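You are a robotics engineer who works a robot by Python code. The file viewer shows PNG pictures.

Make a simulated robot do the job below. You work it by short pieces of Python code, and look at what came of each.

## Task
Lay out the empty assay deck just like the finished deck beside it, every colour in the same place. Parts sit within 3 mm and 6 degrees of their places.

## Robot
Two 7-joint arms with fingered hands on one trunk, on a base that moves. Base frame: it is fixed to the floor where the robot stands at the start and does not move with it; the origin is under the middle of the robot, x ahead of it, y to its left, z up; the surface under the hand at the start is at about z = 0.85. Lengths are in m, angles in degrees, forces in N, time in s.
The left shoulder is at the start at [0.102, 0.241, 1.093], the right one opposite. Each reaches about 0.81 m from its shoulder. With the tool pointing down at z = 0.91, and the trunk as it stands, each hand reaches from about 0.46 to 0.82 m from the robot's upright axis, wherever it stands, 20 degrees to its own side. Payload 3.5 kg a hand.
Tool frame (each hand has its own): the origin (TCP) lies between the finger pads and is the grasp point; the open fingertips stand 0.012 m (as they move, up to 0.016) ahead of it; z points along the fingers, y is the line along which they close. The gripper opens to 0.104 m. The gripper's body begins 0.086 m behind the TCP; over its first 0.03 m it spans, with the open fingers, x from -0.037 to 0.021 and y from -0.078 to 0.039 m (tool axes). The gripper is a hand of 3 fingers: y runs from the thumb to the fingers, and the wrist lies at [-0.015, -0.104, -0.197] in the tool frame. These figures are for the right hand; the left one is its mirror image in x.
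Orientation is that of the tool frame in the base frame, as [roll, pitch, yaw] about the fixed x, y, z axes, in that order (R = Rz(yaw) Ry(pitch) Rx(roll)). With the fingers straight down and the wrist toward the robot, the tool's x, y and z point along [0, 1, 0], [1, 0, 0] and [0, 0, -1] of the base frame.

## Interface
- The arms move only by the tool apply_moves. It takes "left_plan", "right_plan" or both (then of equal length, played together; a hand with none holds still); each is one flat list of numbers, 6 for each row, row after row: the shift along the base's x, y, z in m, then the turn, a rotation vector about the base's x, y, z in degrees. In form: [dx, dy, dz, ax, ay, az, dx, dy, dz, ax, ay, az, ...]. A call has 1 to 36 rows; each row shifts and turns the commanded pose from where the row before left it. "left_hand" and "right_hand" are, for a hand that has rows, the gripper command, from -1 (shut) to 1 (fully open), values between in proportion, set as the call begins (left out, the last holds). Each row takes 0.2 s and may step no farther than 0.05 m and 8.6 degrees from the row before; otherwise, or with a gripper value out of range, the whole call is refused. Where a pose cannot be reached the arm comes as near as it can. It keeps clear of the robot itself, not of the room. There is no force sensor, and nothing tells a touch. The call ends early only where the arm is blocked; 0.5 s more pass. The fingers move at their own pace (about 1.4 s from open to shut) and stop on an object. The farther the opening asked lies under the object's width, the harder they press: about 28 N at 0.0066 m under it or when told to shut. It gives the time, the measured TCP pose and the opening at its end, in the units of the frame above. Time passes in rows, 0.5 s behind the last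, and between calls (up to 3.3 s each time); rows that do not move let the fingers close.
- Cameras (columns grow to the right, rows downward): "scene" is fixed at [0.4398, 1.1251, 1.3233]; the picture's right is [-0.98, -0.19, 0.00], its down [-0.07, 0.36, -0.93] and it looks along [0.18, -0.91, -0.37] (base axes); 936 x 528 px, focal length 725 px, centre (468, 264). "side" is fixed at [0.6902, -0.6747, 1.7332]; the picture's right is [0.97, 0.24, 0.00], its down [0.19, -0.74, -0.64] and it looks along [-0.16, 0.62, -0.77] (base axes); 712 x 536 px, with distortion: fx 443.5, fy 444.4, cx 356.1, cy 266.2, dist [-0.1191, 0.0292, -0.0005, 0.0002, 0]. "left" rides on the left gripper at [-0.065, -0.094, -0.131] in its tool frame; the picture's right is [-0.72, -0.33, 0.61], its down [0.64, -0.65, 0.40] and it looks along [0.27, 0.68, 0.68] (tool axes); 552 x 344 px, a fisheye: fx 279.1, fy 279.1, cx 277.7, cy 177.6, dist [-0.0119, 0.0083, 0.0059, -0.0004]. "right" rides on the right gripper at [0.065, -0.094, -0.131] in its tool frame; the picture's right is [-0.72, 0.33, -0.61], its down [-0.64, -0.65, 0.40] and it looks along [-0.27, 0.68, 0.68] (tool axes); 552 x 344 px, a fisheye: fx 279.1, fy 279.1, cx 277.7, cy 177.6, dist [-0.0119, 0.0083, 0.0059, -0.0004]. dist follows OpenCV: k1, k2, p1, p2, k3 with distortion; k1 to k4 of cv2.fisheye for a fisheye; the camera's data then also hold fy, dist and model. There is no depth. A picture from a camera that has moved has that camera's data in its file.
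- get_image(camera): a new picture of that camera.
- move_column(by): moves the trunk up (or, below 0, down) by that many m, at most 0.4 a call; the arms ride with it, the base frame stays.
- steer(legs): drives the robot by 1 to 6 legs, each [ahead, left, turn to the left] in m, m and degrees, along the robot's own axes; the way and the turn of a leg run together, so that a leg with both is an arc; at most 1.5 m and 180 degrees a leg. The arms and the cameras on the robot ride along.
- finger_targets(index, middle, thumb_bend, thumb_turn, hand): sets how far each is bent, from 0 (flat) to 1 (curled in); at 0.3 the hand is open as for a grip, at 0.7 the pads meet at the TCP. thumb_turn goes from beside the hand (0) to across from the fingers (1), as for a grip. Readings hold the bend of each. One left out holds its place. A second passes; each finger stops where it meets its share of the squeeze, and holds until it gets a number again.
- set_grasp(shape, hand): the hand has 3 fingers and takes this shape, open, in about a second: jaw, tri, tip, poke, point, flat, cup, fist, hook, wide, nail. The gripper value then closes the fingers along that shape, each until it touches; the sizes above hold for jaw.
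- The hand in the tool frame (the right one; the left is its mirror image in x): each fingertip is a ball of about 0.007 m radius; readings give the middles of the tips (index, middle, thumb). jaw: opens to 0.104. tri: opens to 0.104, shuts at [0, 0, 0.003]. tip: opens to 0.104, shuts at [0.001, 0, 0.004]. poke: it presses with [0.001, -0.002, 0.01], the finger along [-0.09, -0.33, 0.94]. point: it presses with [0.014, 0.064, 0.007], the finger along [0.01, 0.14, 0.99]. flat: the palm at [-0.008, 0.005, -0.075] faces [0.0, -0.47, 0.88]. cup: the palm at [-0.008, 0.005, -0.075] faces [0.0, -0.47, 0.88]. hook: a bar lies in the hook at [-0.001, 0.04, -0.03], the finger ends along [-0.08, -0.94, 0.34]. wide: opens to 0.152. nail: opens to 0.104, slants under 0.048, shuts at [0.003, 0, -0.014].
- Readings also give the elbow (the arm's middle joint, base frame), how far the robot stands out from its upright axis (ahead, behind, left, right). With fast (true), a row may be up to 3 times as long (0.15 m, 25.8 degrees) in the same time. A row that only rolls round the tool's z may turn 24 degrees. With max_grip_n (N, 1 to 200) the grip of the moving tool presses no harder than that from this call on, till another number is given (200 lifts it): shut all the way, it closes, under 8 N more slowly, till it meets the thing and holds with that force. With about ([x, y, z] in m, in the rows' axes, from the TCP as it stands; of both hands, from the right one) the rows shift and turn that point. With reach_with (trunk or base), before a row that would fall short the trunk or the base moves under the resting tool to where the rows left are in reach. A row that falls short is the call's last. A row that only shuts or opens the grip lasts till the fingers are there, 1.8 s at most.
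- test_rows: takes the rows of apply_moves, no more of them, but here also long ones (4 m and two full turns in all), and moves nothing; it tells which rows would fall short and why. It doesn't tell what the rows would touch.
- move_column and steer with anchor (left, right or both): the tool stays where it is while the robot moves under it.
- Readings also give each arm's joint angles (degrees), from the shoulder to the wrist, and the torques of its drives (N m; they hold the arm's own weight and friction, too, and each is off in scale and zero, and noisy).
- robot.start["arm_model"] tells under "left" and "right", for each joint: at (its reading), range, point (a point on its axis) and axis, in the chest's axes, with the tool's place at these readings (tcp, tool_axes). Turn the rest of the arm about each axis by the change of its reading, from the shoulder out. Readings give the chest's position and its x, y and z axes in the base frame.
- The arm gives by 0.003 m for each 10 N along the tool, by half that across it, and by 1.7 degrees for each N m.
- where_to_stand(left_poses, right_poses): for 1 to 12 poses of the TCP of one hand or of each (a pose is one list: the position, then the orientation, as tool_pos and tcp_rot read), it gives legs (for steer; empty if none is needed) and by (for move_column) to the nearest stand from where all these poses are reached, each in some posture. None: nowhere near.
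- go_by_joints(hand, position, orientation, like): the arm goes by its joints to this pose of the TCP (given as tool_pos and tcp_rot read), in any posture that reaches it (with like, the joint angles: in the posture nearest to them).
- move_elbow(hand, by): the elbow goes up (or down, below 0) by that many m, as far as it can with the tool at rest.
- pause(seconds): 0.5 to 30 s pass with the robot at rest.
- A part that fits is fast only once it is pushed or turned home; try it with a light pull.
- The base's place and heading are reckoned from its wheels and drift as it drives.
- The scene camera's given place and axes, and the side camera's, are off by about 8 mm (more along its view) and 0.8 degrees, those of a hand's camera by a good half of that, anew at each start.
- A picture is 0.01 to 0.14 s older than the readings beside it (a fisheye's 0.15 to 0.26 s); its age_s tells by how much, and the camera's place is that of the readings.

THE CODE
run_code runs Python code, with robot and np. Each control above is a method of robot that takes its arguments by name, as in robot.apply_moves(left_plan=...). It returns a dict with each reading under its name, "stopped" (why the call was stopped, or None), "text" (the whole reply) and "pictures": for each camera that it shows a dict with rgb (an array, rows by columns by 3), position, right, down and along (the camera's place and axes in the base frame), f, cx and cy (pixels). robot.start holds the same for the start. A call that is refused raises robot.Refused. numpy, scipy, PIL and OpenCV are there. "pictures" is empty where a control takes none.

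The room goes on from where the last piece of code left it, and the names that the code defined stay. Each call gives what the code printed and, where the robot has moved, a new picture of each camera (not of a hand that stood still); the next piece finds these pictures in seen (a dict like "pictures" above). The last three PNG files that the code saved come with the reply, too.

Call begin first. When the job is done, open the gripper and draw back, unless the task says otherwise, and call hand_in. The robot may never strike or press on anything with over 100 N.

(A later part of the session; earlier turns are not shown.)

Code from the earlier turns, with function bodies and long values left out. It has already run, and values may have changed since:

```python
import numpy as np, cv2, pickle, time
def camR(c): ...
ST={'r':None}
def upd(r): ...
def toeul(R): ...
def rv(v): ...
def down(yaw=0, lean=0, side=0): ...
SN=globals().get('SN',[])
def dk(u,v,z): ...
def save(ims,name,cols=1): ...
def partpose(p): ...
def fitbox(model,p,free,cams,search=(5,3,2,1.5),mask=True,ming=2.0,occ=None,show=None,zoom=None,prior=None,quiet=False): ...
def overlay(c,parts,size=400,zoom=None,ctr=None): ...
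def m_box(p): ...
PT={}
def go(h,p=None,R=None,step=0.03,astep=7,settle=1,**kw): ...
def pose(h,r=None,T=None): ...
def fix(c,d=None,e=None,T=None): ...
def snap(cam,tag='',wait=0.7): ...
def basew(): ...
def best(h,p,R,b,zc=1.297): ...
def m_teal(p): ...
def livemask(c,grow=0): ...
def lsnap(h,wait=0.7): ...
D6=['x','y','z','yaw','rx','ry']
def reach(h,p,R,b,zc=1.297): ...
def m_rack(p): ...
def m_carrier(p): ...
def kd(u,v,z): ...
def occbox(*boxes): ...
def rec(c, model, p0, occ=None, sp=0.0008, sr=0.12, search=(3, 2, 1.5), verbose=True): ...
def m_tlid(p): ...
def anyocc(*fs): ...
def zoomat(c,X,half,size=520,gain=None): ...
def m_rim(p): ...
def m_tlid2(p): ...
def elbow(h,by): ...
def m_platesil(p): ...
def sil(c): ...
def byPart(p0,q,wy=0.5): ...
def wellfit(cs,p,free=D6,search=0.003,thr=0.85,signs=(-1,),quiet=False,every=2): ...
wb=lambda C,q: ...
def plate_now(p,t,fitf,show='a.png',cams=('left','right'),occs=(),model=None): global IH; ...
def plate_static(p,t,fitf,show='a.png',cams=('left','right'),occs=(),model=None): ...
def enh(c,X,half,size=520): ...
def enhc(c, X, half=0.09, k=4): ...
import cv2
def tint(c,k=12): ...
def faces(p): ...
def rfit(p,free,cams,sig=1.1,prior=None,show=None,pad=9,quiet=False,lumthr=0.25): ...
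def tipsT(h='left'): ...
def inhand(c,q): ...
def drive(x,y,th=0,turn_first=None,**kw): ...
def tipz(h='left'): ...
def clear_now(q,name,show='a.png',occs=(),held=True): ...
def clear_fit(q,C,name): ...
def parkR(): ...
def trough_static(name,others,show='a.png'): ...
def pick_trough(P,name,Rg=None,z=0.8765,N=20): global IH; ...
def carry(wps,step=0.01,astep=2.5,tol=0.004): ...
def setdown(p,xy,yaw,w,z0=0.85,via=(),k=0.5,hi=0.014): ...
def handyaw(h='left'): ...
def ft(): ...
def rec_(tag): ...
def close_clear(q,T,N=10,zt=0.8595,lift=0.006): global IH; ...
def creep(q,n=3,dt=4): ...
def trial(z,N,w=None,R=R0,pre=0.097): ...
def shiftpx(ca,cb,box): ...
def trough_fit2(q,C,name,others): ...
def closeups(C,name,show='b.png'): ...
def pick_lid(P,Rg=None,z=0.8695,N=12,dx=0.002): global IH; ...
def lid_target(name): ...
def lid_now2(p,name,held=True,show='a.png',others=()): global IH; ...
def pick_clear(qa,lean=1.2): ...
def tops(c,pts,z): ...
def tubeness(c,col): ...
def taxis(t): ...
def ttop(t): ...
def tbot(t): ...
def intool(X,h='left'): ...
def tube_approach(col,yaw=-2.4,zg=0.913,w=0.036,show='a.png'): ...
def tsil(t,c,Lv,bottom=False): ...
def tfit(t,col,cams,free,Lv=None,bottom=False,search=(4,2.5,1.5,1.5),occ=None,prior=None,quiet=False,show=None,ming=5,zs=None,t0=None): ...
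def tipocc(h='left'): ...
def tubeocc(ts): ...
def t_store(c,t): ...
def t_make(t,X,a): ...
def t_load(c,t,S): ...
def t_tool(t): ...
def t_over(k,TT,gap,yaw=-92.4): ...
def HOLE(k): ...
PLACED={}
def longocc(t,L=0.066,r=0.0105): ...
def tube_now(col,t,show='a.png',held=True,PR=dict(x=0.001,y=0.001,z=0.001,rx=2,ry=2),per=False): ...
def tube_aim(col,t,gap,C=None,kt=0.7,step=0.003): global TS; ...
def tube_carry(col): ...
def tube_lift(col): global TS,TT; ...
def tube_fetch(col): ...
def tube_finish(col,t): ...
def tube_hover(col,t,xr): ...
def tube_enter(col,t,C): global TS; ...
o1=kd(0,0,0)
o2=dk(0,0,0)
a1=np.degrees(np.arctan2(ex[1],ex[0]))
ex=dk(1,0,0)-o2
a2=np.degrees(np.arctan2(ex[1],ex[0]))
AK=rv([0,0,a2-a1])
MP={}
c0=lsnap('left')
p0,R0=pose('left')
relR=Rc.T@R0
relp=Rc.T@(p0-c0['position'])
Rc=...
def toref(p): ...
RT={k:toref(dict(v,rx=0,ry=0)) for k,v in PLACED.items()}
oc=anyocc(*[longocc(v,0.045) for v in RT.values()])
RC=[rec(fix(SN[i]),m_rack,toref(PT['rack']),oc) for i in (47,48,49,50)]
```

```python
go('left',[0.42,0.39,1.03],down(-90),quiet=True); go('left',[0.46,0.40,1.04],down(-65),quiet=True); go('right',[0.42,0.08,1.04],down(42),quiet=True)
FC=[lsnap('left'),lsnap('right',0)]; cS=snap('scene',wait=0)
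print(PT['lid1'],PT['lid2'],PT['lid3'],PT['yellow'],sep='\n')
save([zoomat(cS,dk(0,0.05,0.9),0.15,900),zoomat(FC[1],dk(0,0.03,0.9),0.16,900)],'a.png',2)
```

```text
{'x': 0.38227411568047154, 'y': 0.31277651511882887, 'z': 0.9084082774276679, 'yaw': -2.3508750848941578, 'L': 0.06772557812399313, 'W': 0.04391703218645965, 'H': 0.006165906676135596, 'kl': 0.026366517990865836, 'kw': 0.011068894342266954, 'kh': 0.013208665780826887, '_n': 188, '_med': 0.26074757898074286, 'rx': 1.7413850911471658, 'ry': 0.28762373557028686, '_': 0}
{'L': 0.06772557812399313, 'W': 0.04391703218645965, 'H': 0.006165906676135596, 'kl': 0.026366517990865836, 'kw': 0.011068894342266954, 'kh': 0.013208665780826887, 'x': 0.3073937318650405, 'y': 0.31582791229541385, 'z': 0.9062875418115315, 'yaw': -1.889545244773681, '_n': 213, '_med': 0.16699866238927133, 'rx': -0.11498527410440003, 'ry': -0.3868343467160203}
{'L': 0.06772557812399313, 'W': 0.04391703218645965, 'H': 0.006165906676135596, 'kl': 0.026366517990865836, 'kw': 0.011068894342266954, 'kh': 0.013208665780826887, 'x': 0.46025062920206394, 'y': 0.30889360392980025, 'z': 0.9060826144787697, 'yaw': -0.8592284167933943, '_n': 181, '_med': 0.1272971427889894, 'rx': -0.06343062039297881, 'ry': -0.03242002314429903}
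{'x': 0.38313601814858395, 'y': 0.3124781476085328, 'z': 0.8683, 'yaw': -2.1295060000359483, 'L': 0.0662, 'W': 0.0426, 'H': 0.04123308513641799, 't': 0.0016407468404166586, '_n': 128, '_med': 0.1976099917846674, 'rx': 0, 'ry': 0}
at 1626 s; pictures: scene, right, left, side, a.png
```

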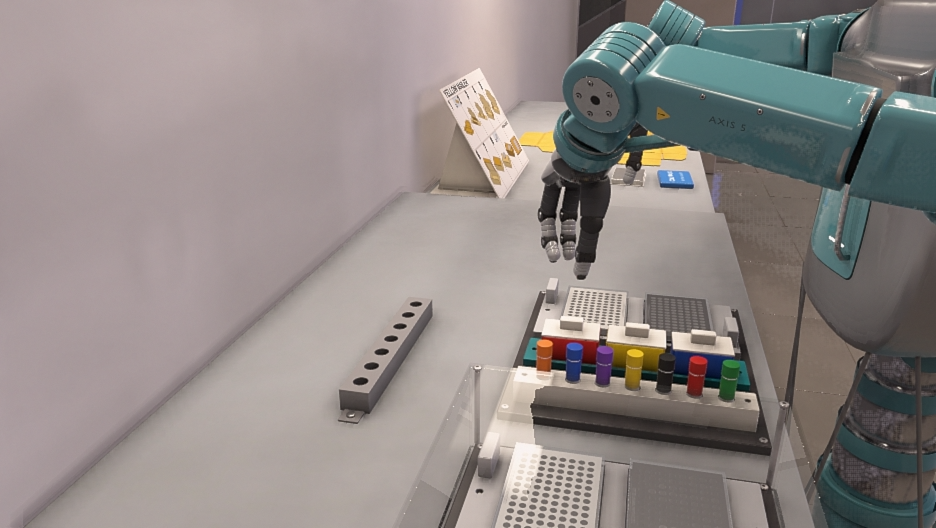

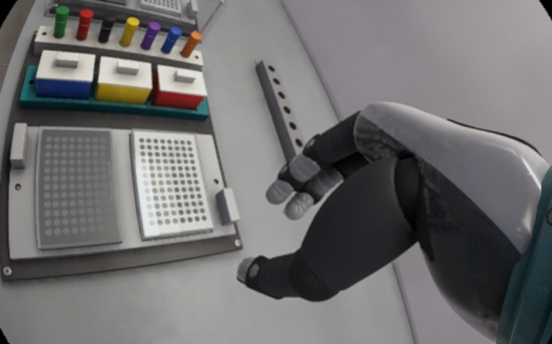

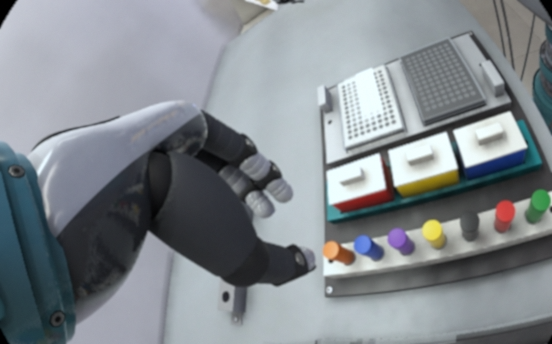

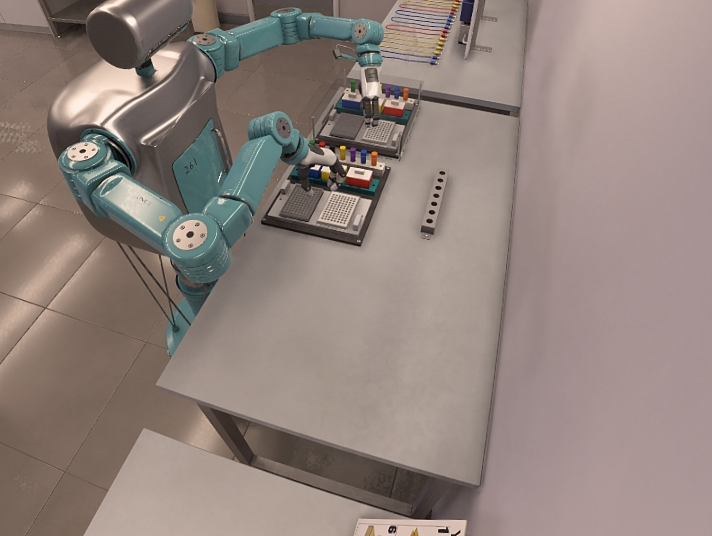

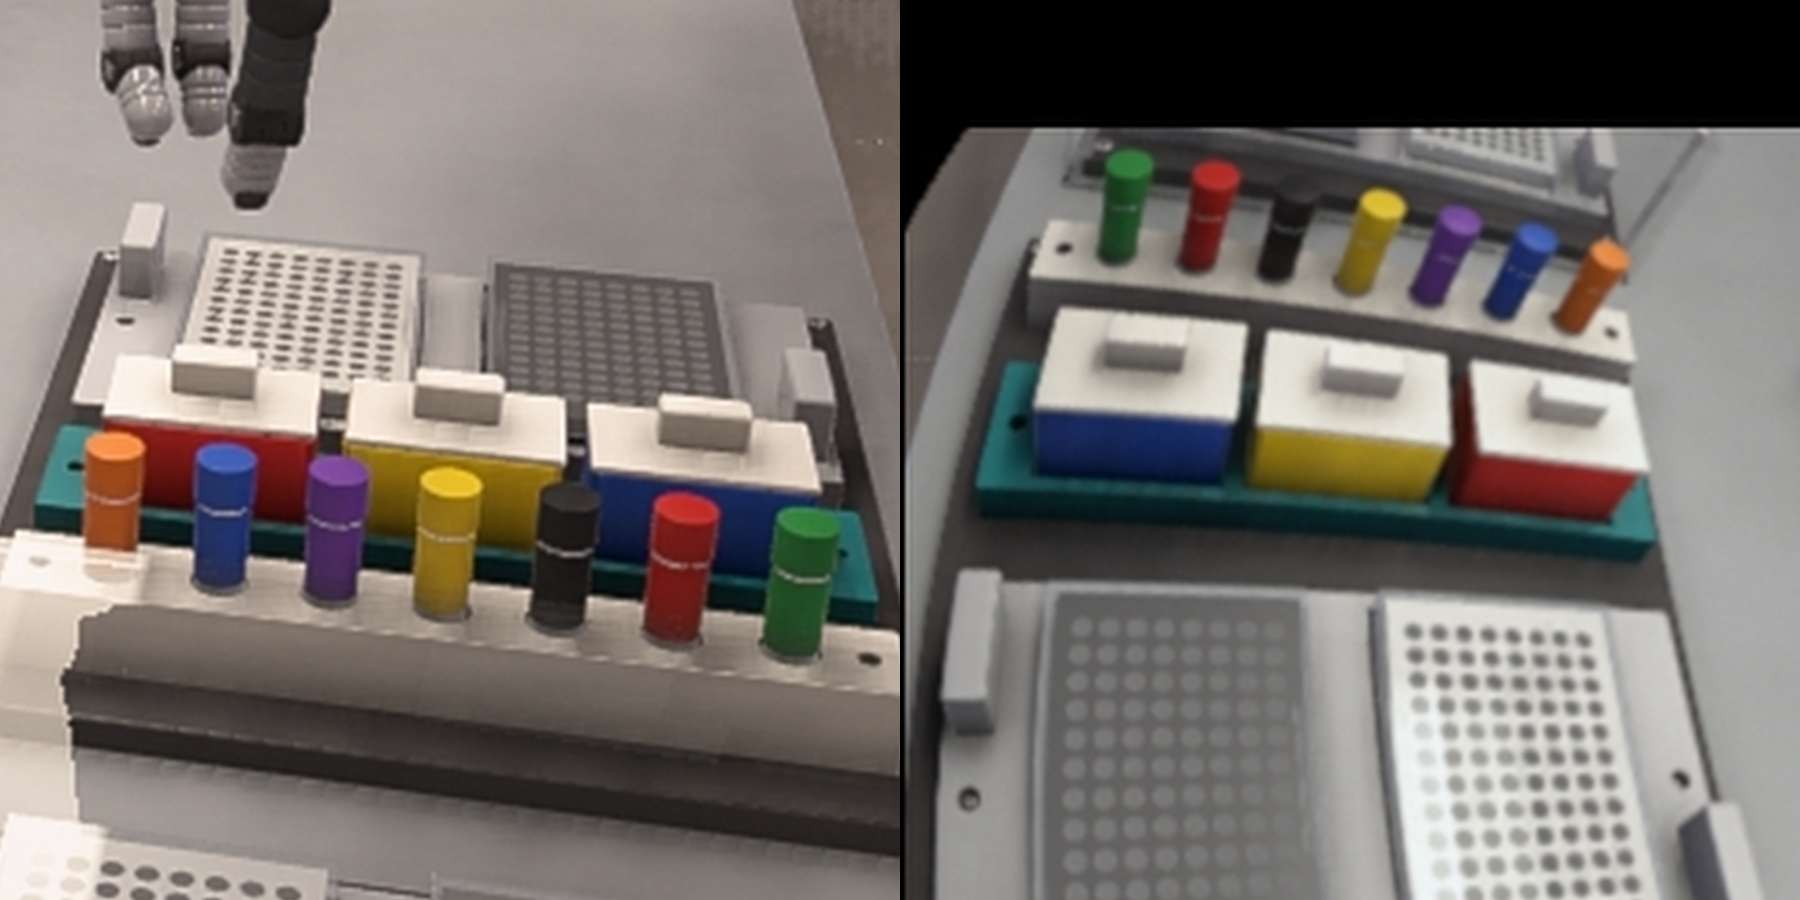

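```python
oc=anyocc(*[longocc(v,0.045) for v in PLACED.values()])
FCr=[rec(c,m_rack,PT['rack'],oc,verbose=False) for c in FC]+[cS]
LID={}
for nm,k in (('blue','lid2'),('yellow','lid1'),('red','lid3')):
    q=dict(PT[k],z=0.9062,rx=0,ry=0); kw=dict(search=(2.5,1.5,1.5),quiet=True,prior=dict(x=0.003,y=0.003,z=0.003,yaw=3,rx=3,ry=3))
    m=fitbox(m_tlid2,q,D6,[dict(c,sil=True) for c in FCr],occ=anyocc(oc,occbox((q,0.028,0.013,0.007,0.020))),**kw); LID[nm]=m
    qr=toref(m); r=fitbox(m_tlid2,dict(qr,rx=0,ry=0),D6,[dict(c,sil=True) for c in RC],occ=occbox((qr,0.028,0.013,0.007,0.020)),**kw)
    print(nm,'mine z %.4f tilt %.1f %.1f'%(m['z'],m['rx'],m['ry']),'| reference minus mine mm',np.round([(r[a]-qr[a])*1000 for a in 'xyz'],1),'yaw %.1f'%(r['yaw']-qr['yaw']))
parts=[(m_tlid,v) for v in LID.values()]+[(m_rack,PT['rack']),(m_teal,PT['teal']),(m_carrier,PT['carrier']),(m_box,dict(PT['lidA'],H=0.008)),(m_box,dict(PT['lidB'],H=0.008))]
ims=[overlay(c,parts,size=800,zoom=z,ctr=dk(0,0.01,0.89)) for c,z in zip(FCr[:2],(2.6,2.6))]+[overlay(c,[(m,toref(p)) for m,p in parts],size=800,zoom=z,ctr=kd(0,0.01,0.89)) for c,z in zip((RC[0],RC[1]),(2.9,2.4))]
save(ims,'a.png',2)
```

```text
blue mine z 0.9065 tilt 0.2 -0.0 | reference minus mine mm [-0.8 -0.9  0.6] yaw -0.3
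yellow mine z 0.9073 tilt 1.3 0.2 | reference minus mine mm [ 0.8 -0.2  0.1] yaw 0.5
red mine z 0.9063 tilt 0.3 0.3 | reference minus mine mm [-0.1  0.2  0.3] yaw -1.1
at 1626 s; pictures: a.png
```

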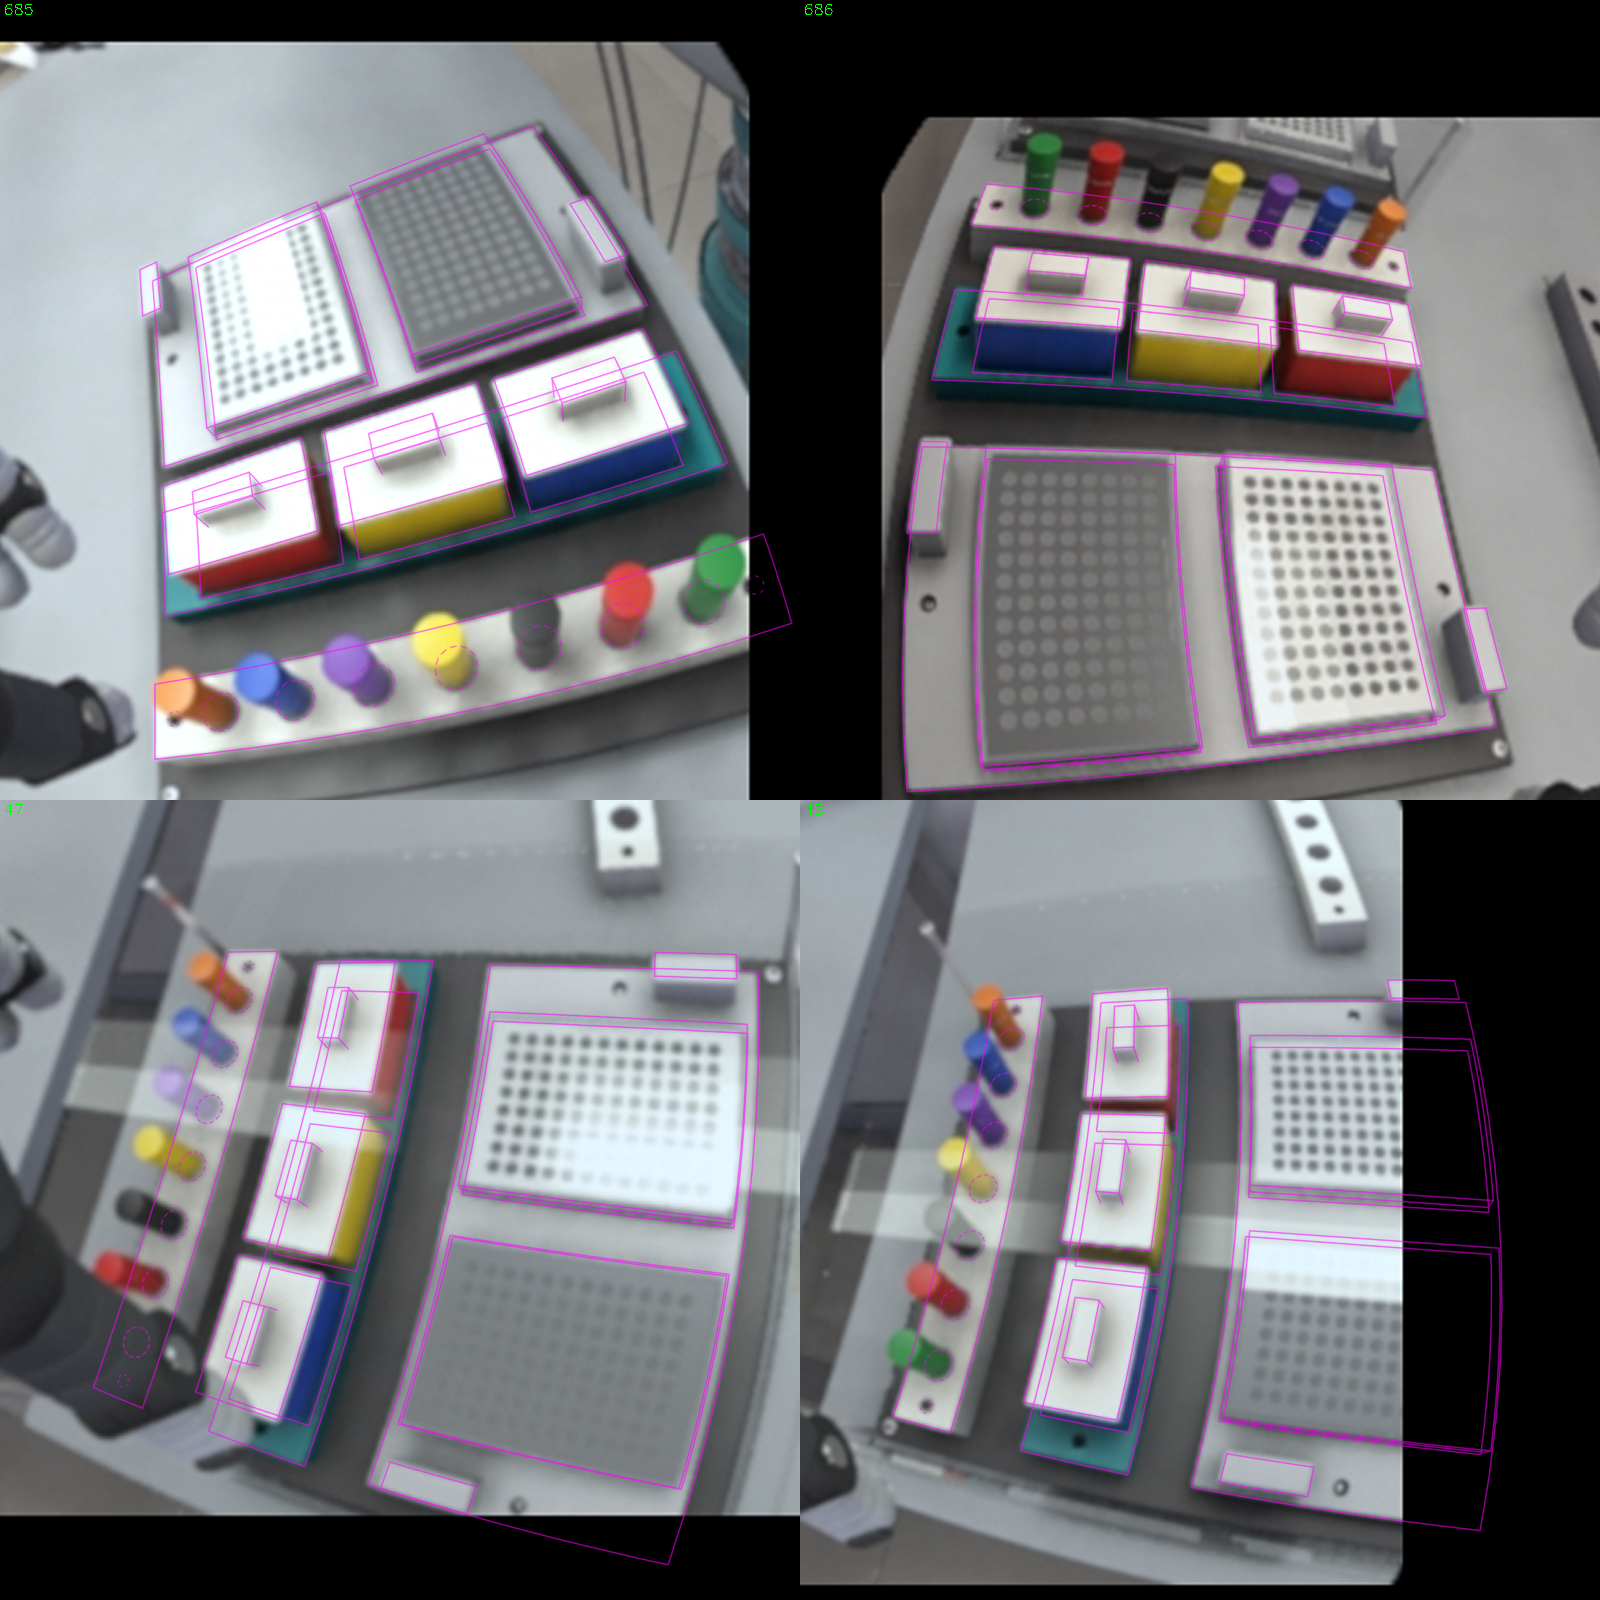

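```python
S=[snap('scene',wait=0) for _ in range(3)]; cs_=dict(S[0],rgb=np.mean([s['rgb'] for s in S],0).astype(np.uint8))
ims=[]
for c in (cs_,FCr[1],FCr[0]):
    for nm in ('red','yellow','blue'): ims.append(zoomat(c,partpose(LID[nm])[0]+[0,0,0.002],0.048,520))
save(ims,'a.png',3)
```

```text
at 1626 s; pictures: a.png
```

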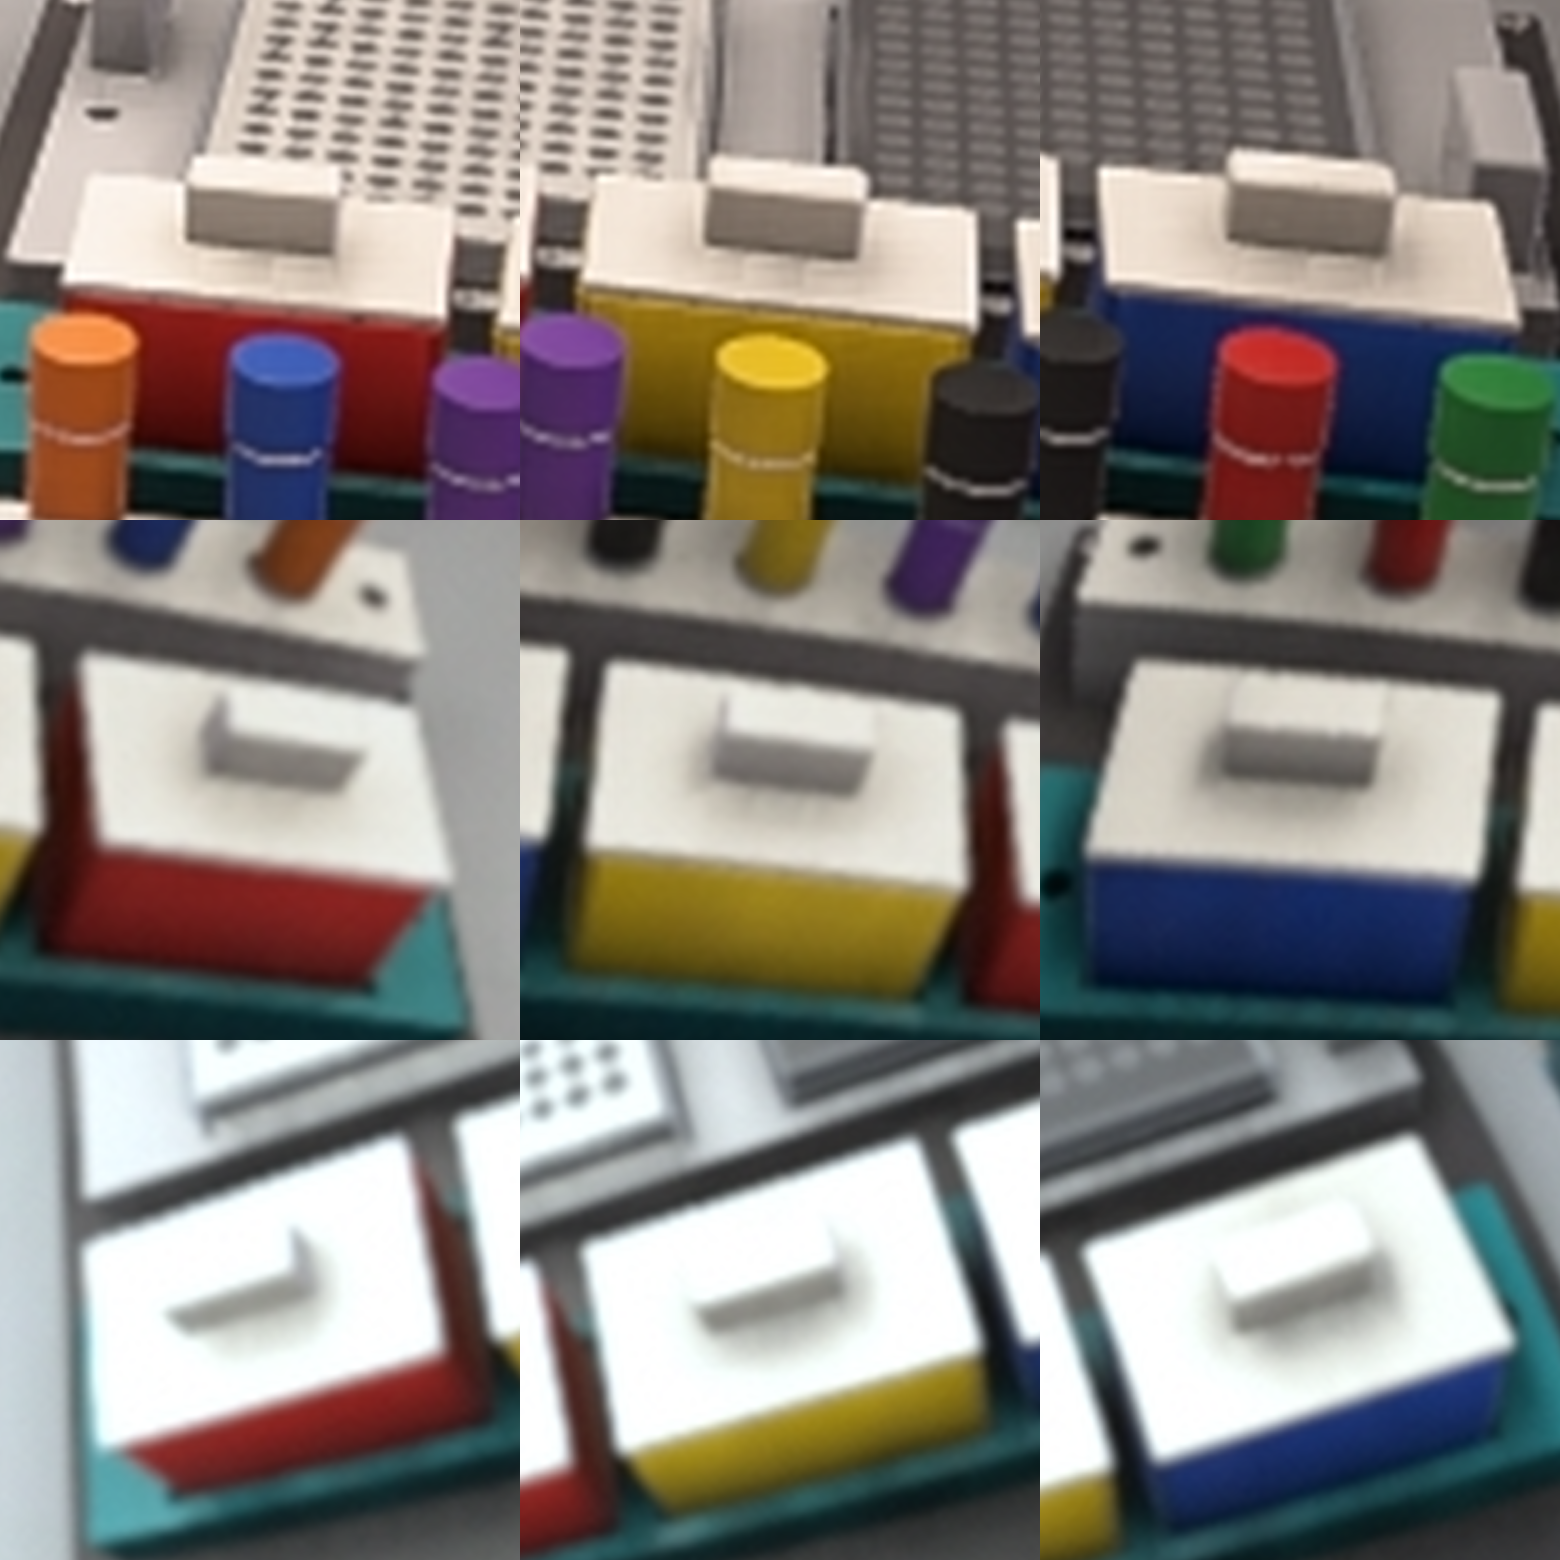

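```python
go('right',[0.44,-0.12,1.10],down(15),right_hand=1.0)
go('left',[0.46,0.36,1.11],down(-25),left_hand=1.0)
drive(basew()[0]-0.22,basew()[1],0)
upd(robot.pause(seconds=3))
cS=snap('scene',wait=0); cD=snap('side',wait=0)
save([zoomat(cS,dk(0,0.02,0.89),0.18,900),zoomat(cD,(dk(0,0,0.89)+kd(0,0,0.89))/2,0.33,900)],'a.png',2)
print(pose('left')[0],pose('right')[0],ST['r']['left_grip_width'],ST['r']['right_grip_width'])
```

```text
r p [0.4226, -0.1477, 1.0995] [179.9, -0.2, 101.5] w 0.0961 err [-0.4  0.1 -0.5] [ 0.22 -0.04  0.19] q [94, 56, -68, 126, -110, 84, -127]
l p [0.4744, 0.3291, 1.1103] [-180.0, -0.2, 61.6] w 0.096 err [ 0.6 -0.8  0.3] [ 0.18 -0.08  0.29] q [100, 71, -74, 115, 86, -72, 21]
base [-0.24   0.073 -0.202]
[0.2431 0.3578 1.1105] [ 0.2184 -0.1218  1.1003] 0.096 0.0961
at 1638 s; pictures: scene, right, left, side, a.png
```

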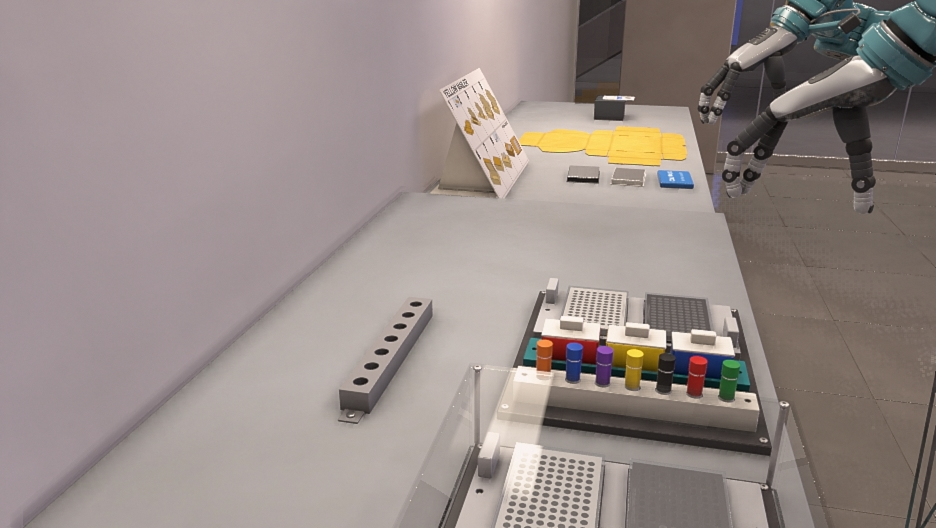

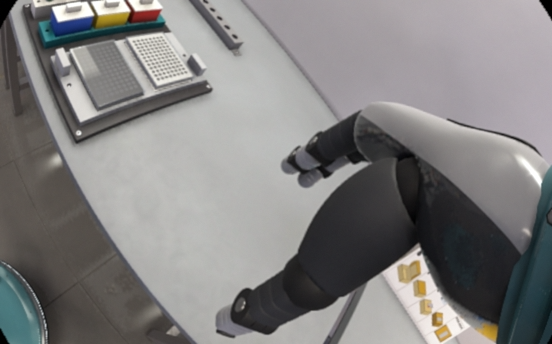

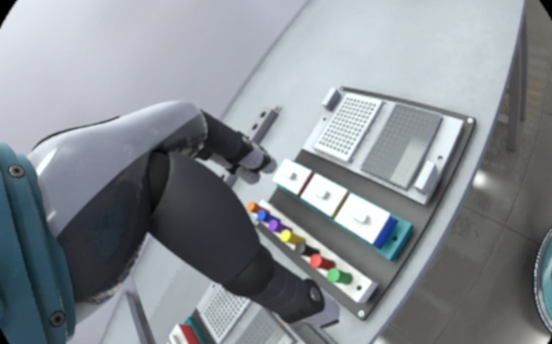

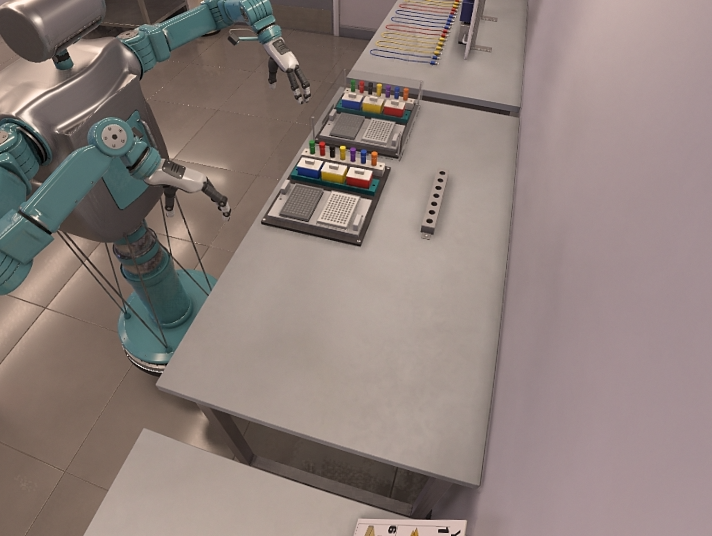

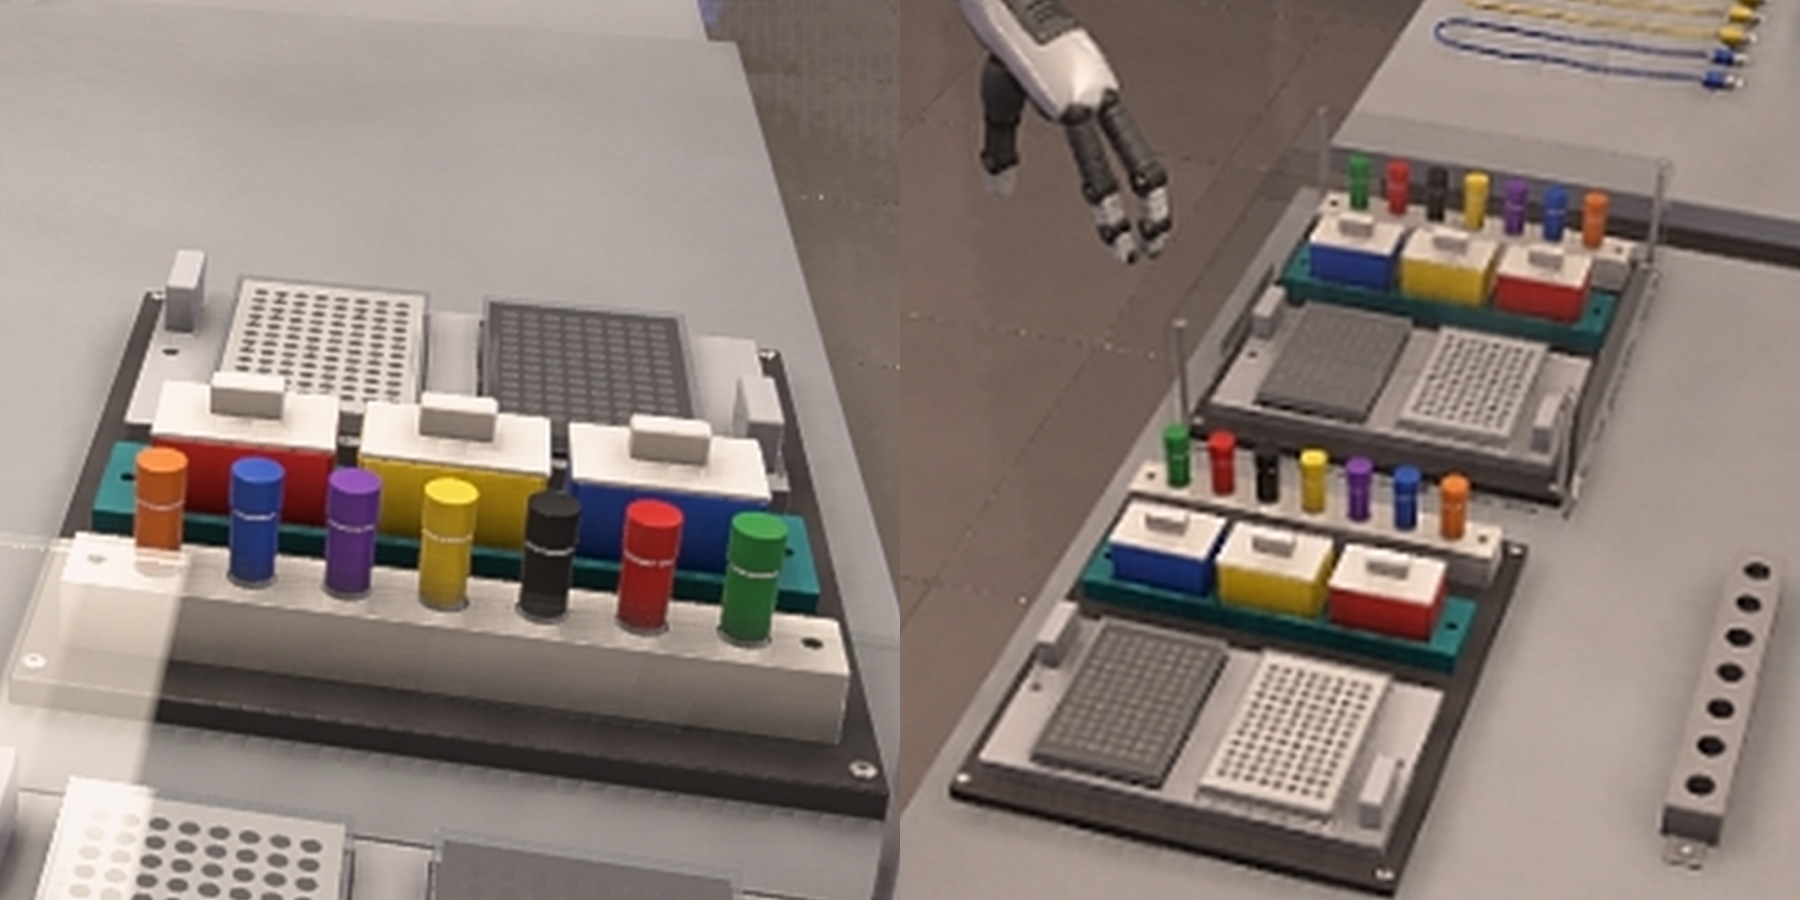

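Request:
hand_in()

```text
Handed in.
```

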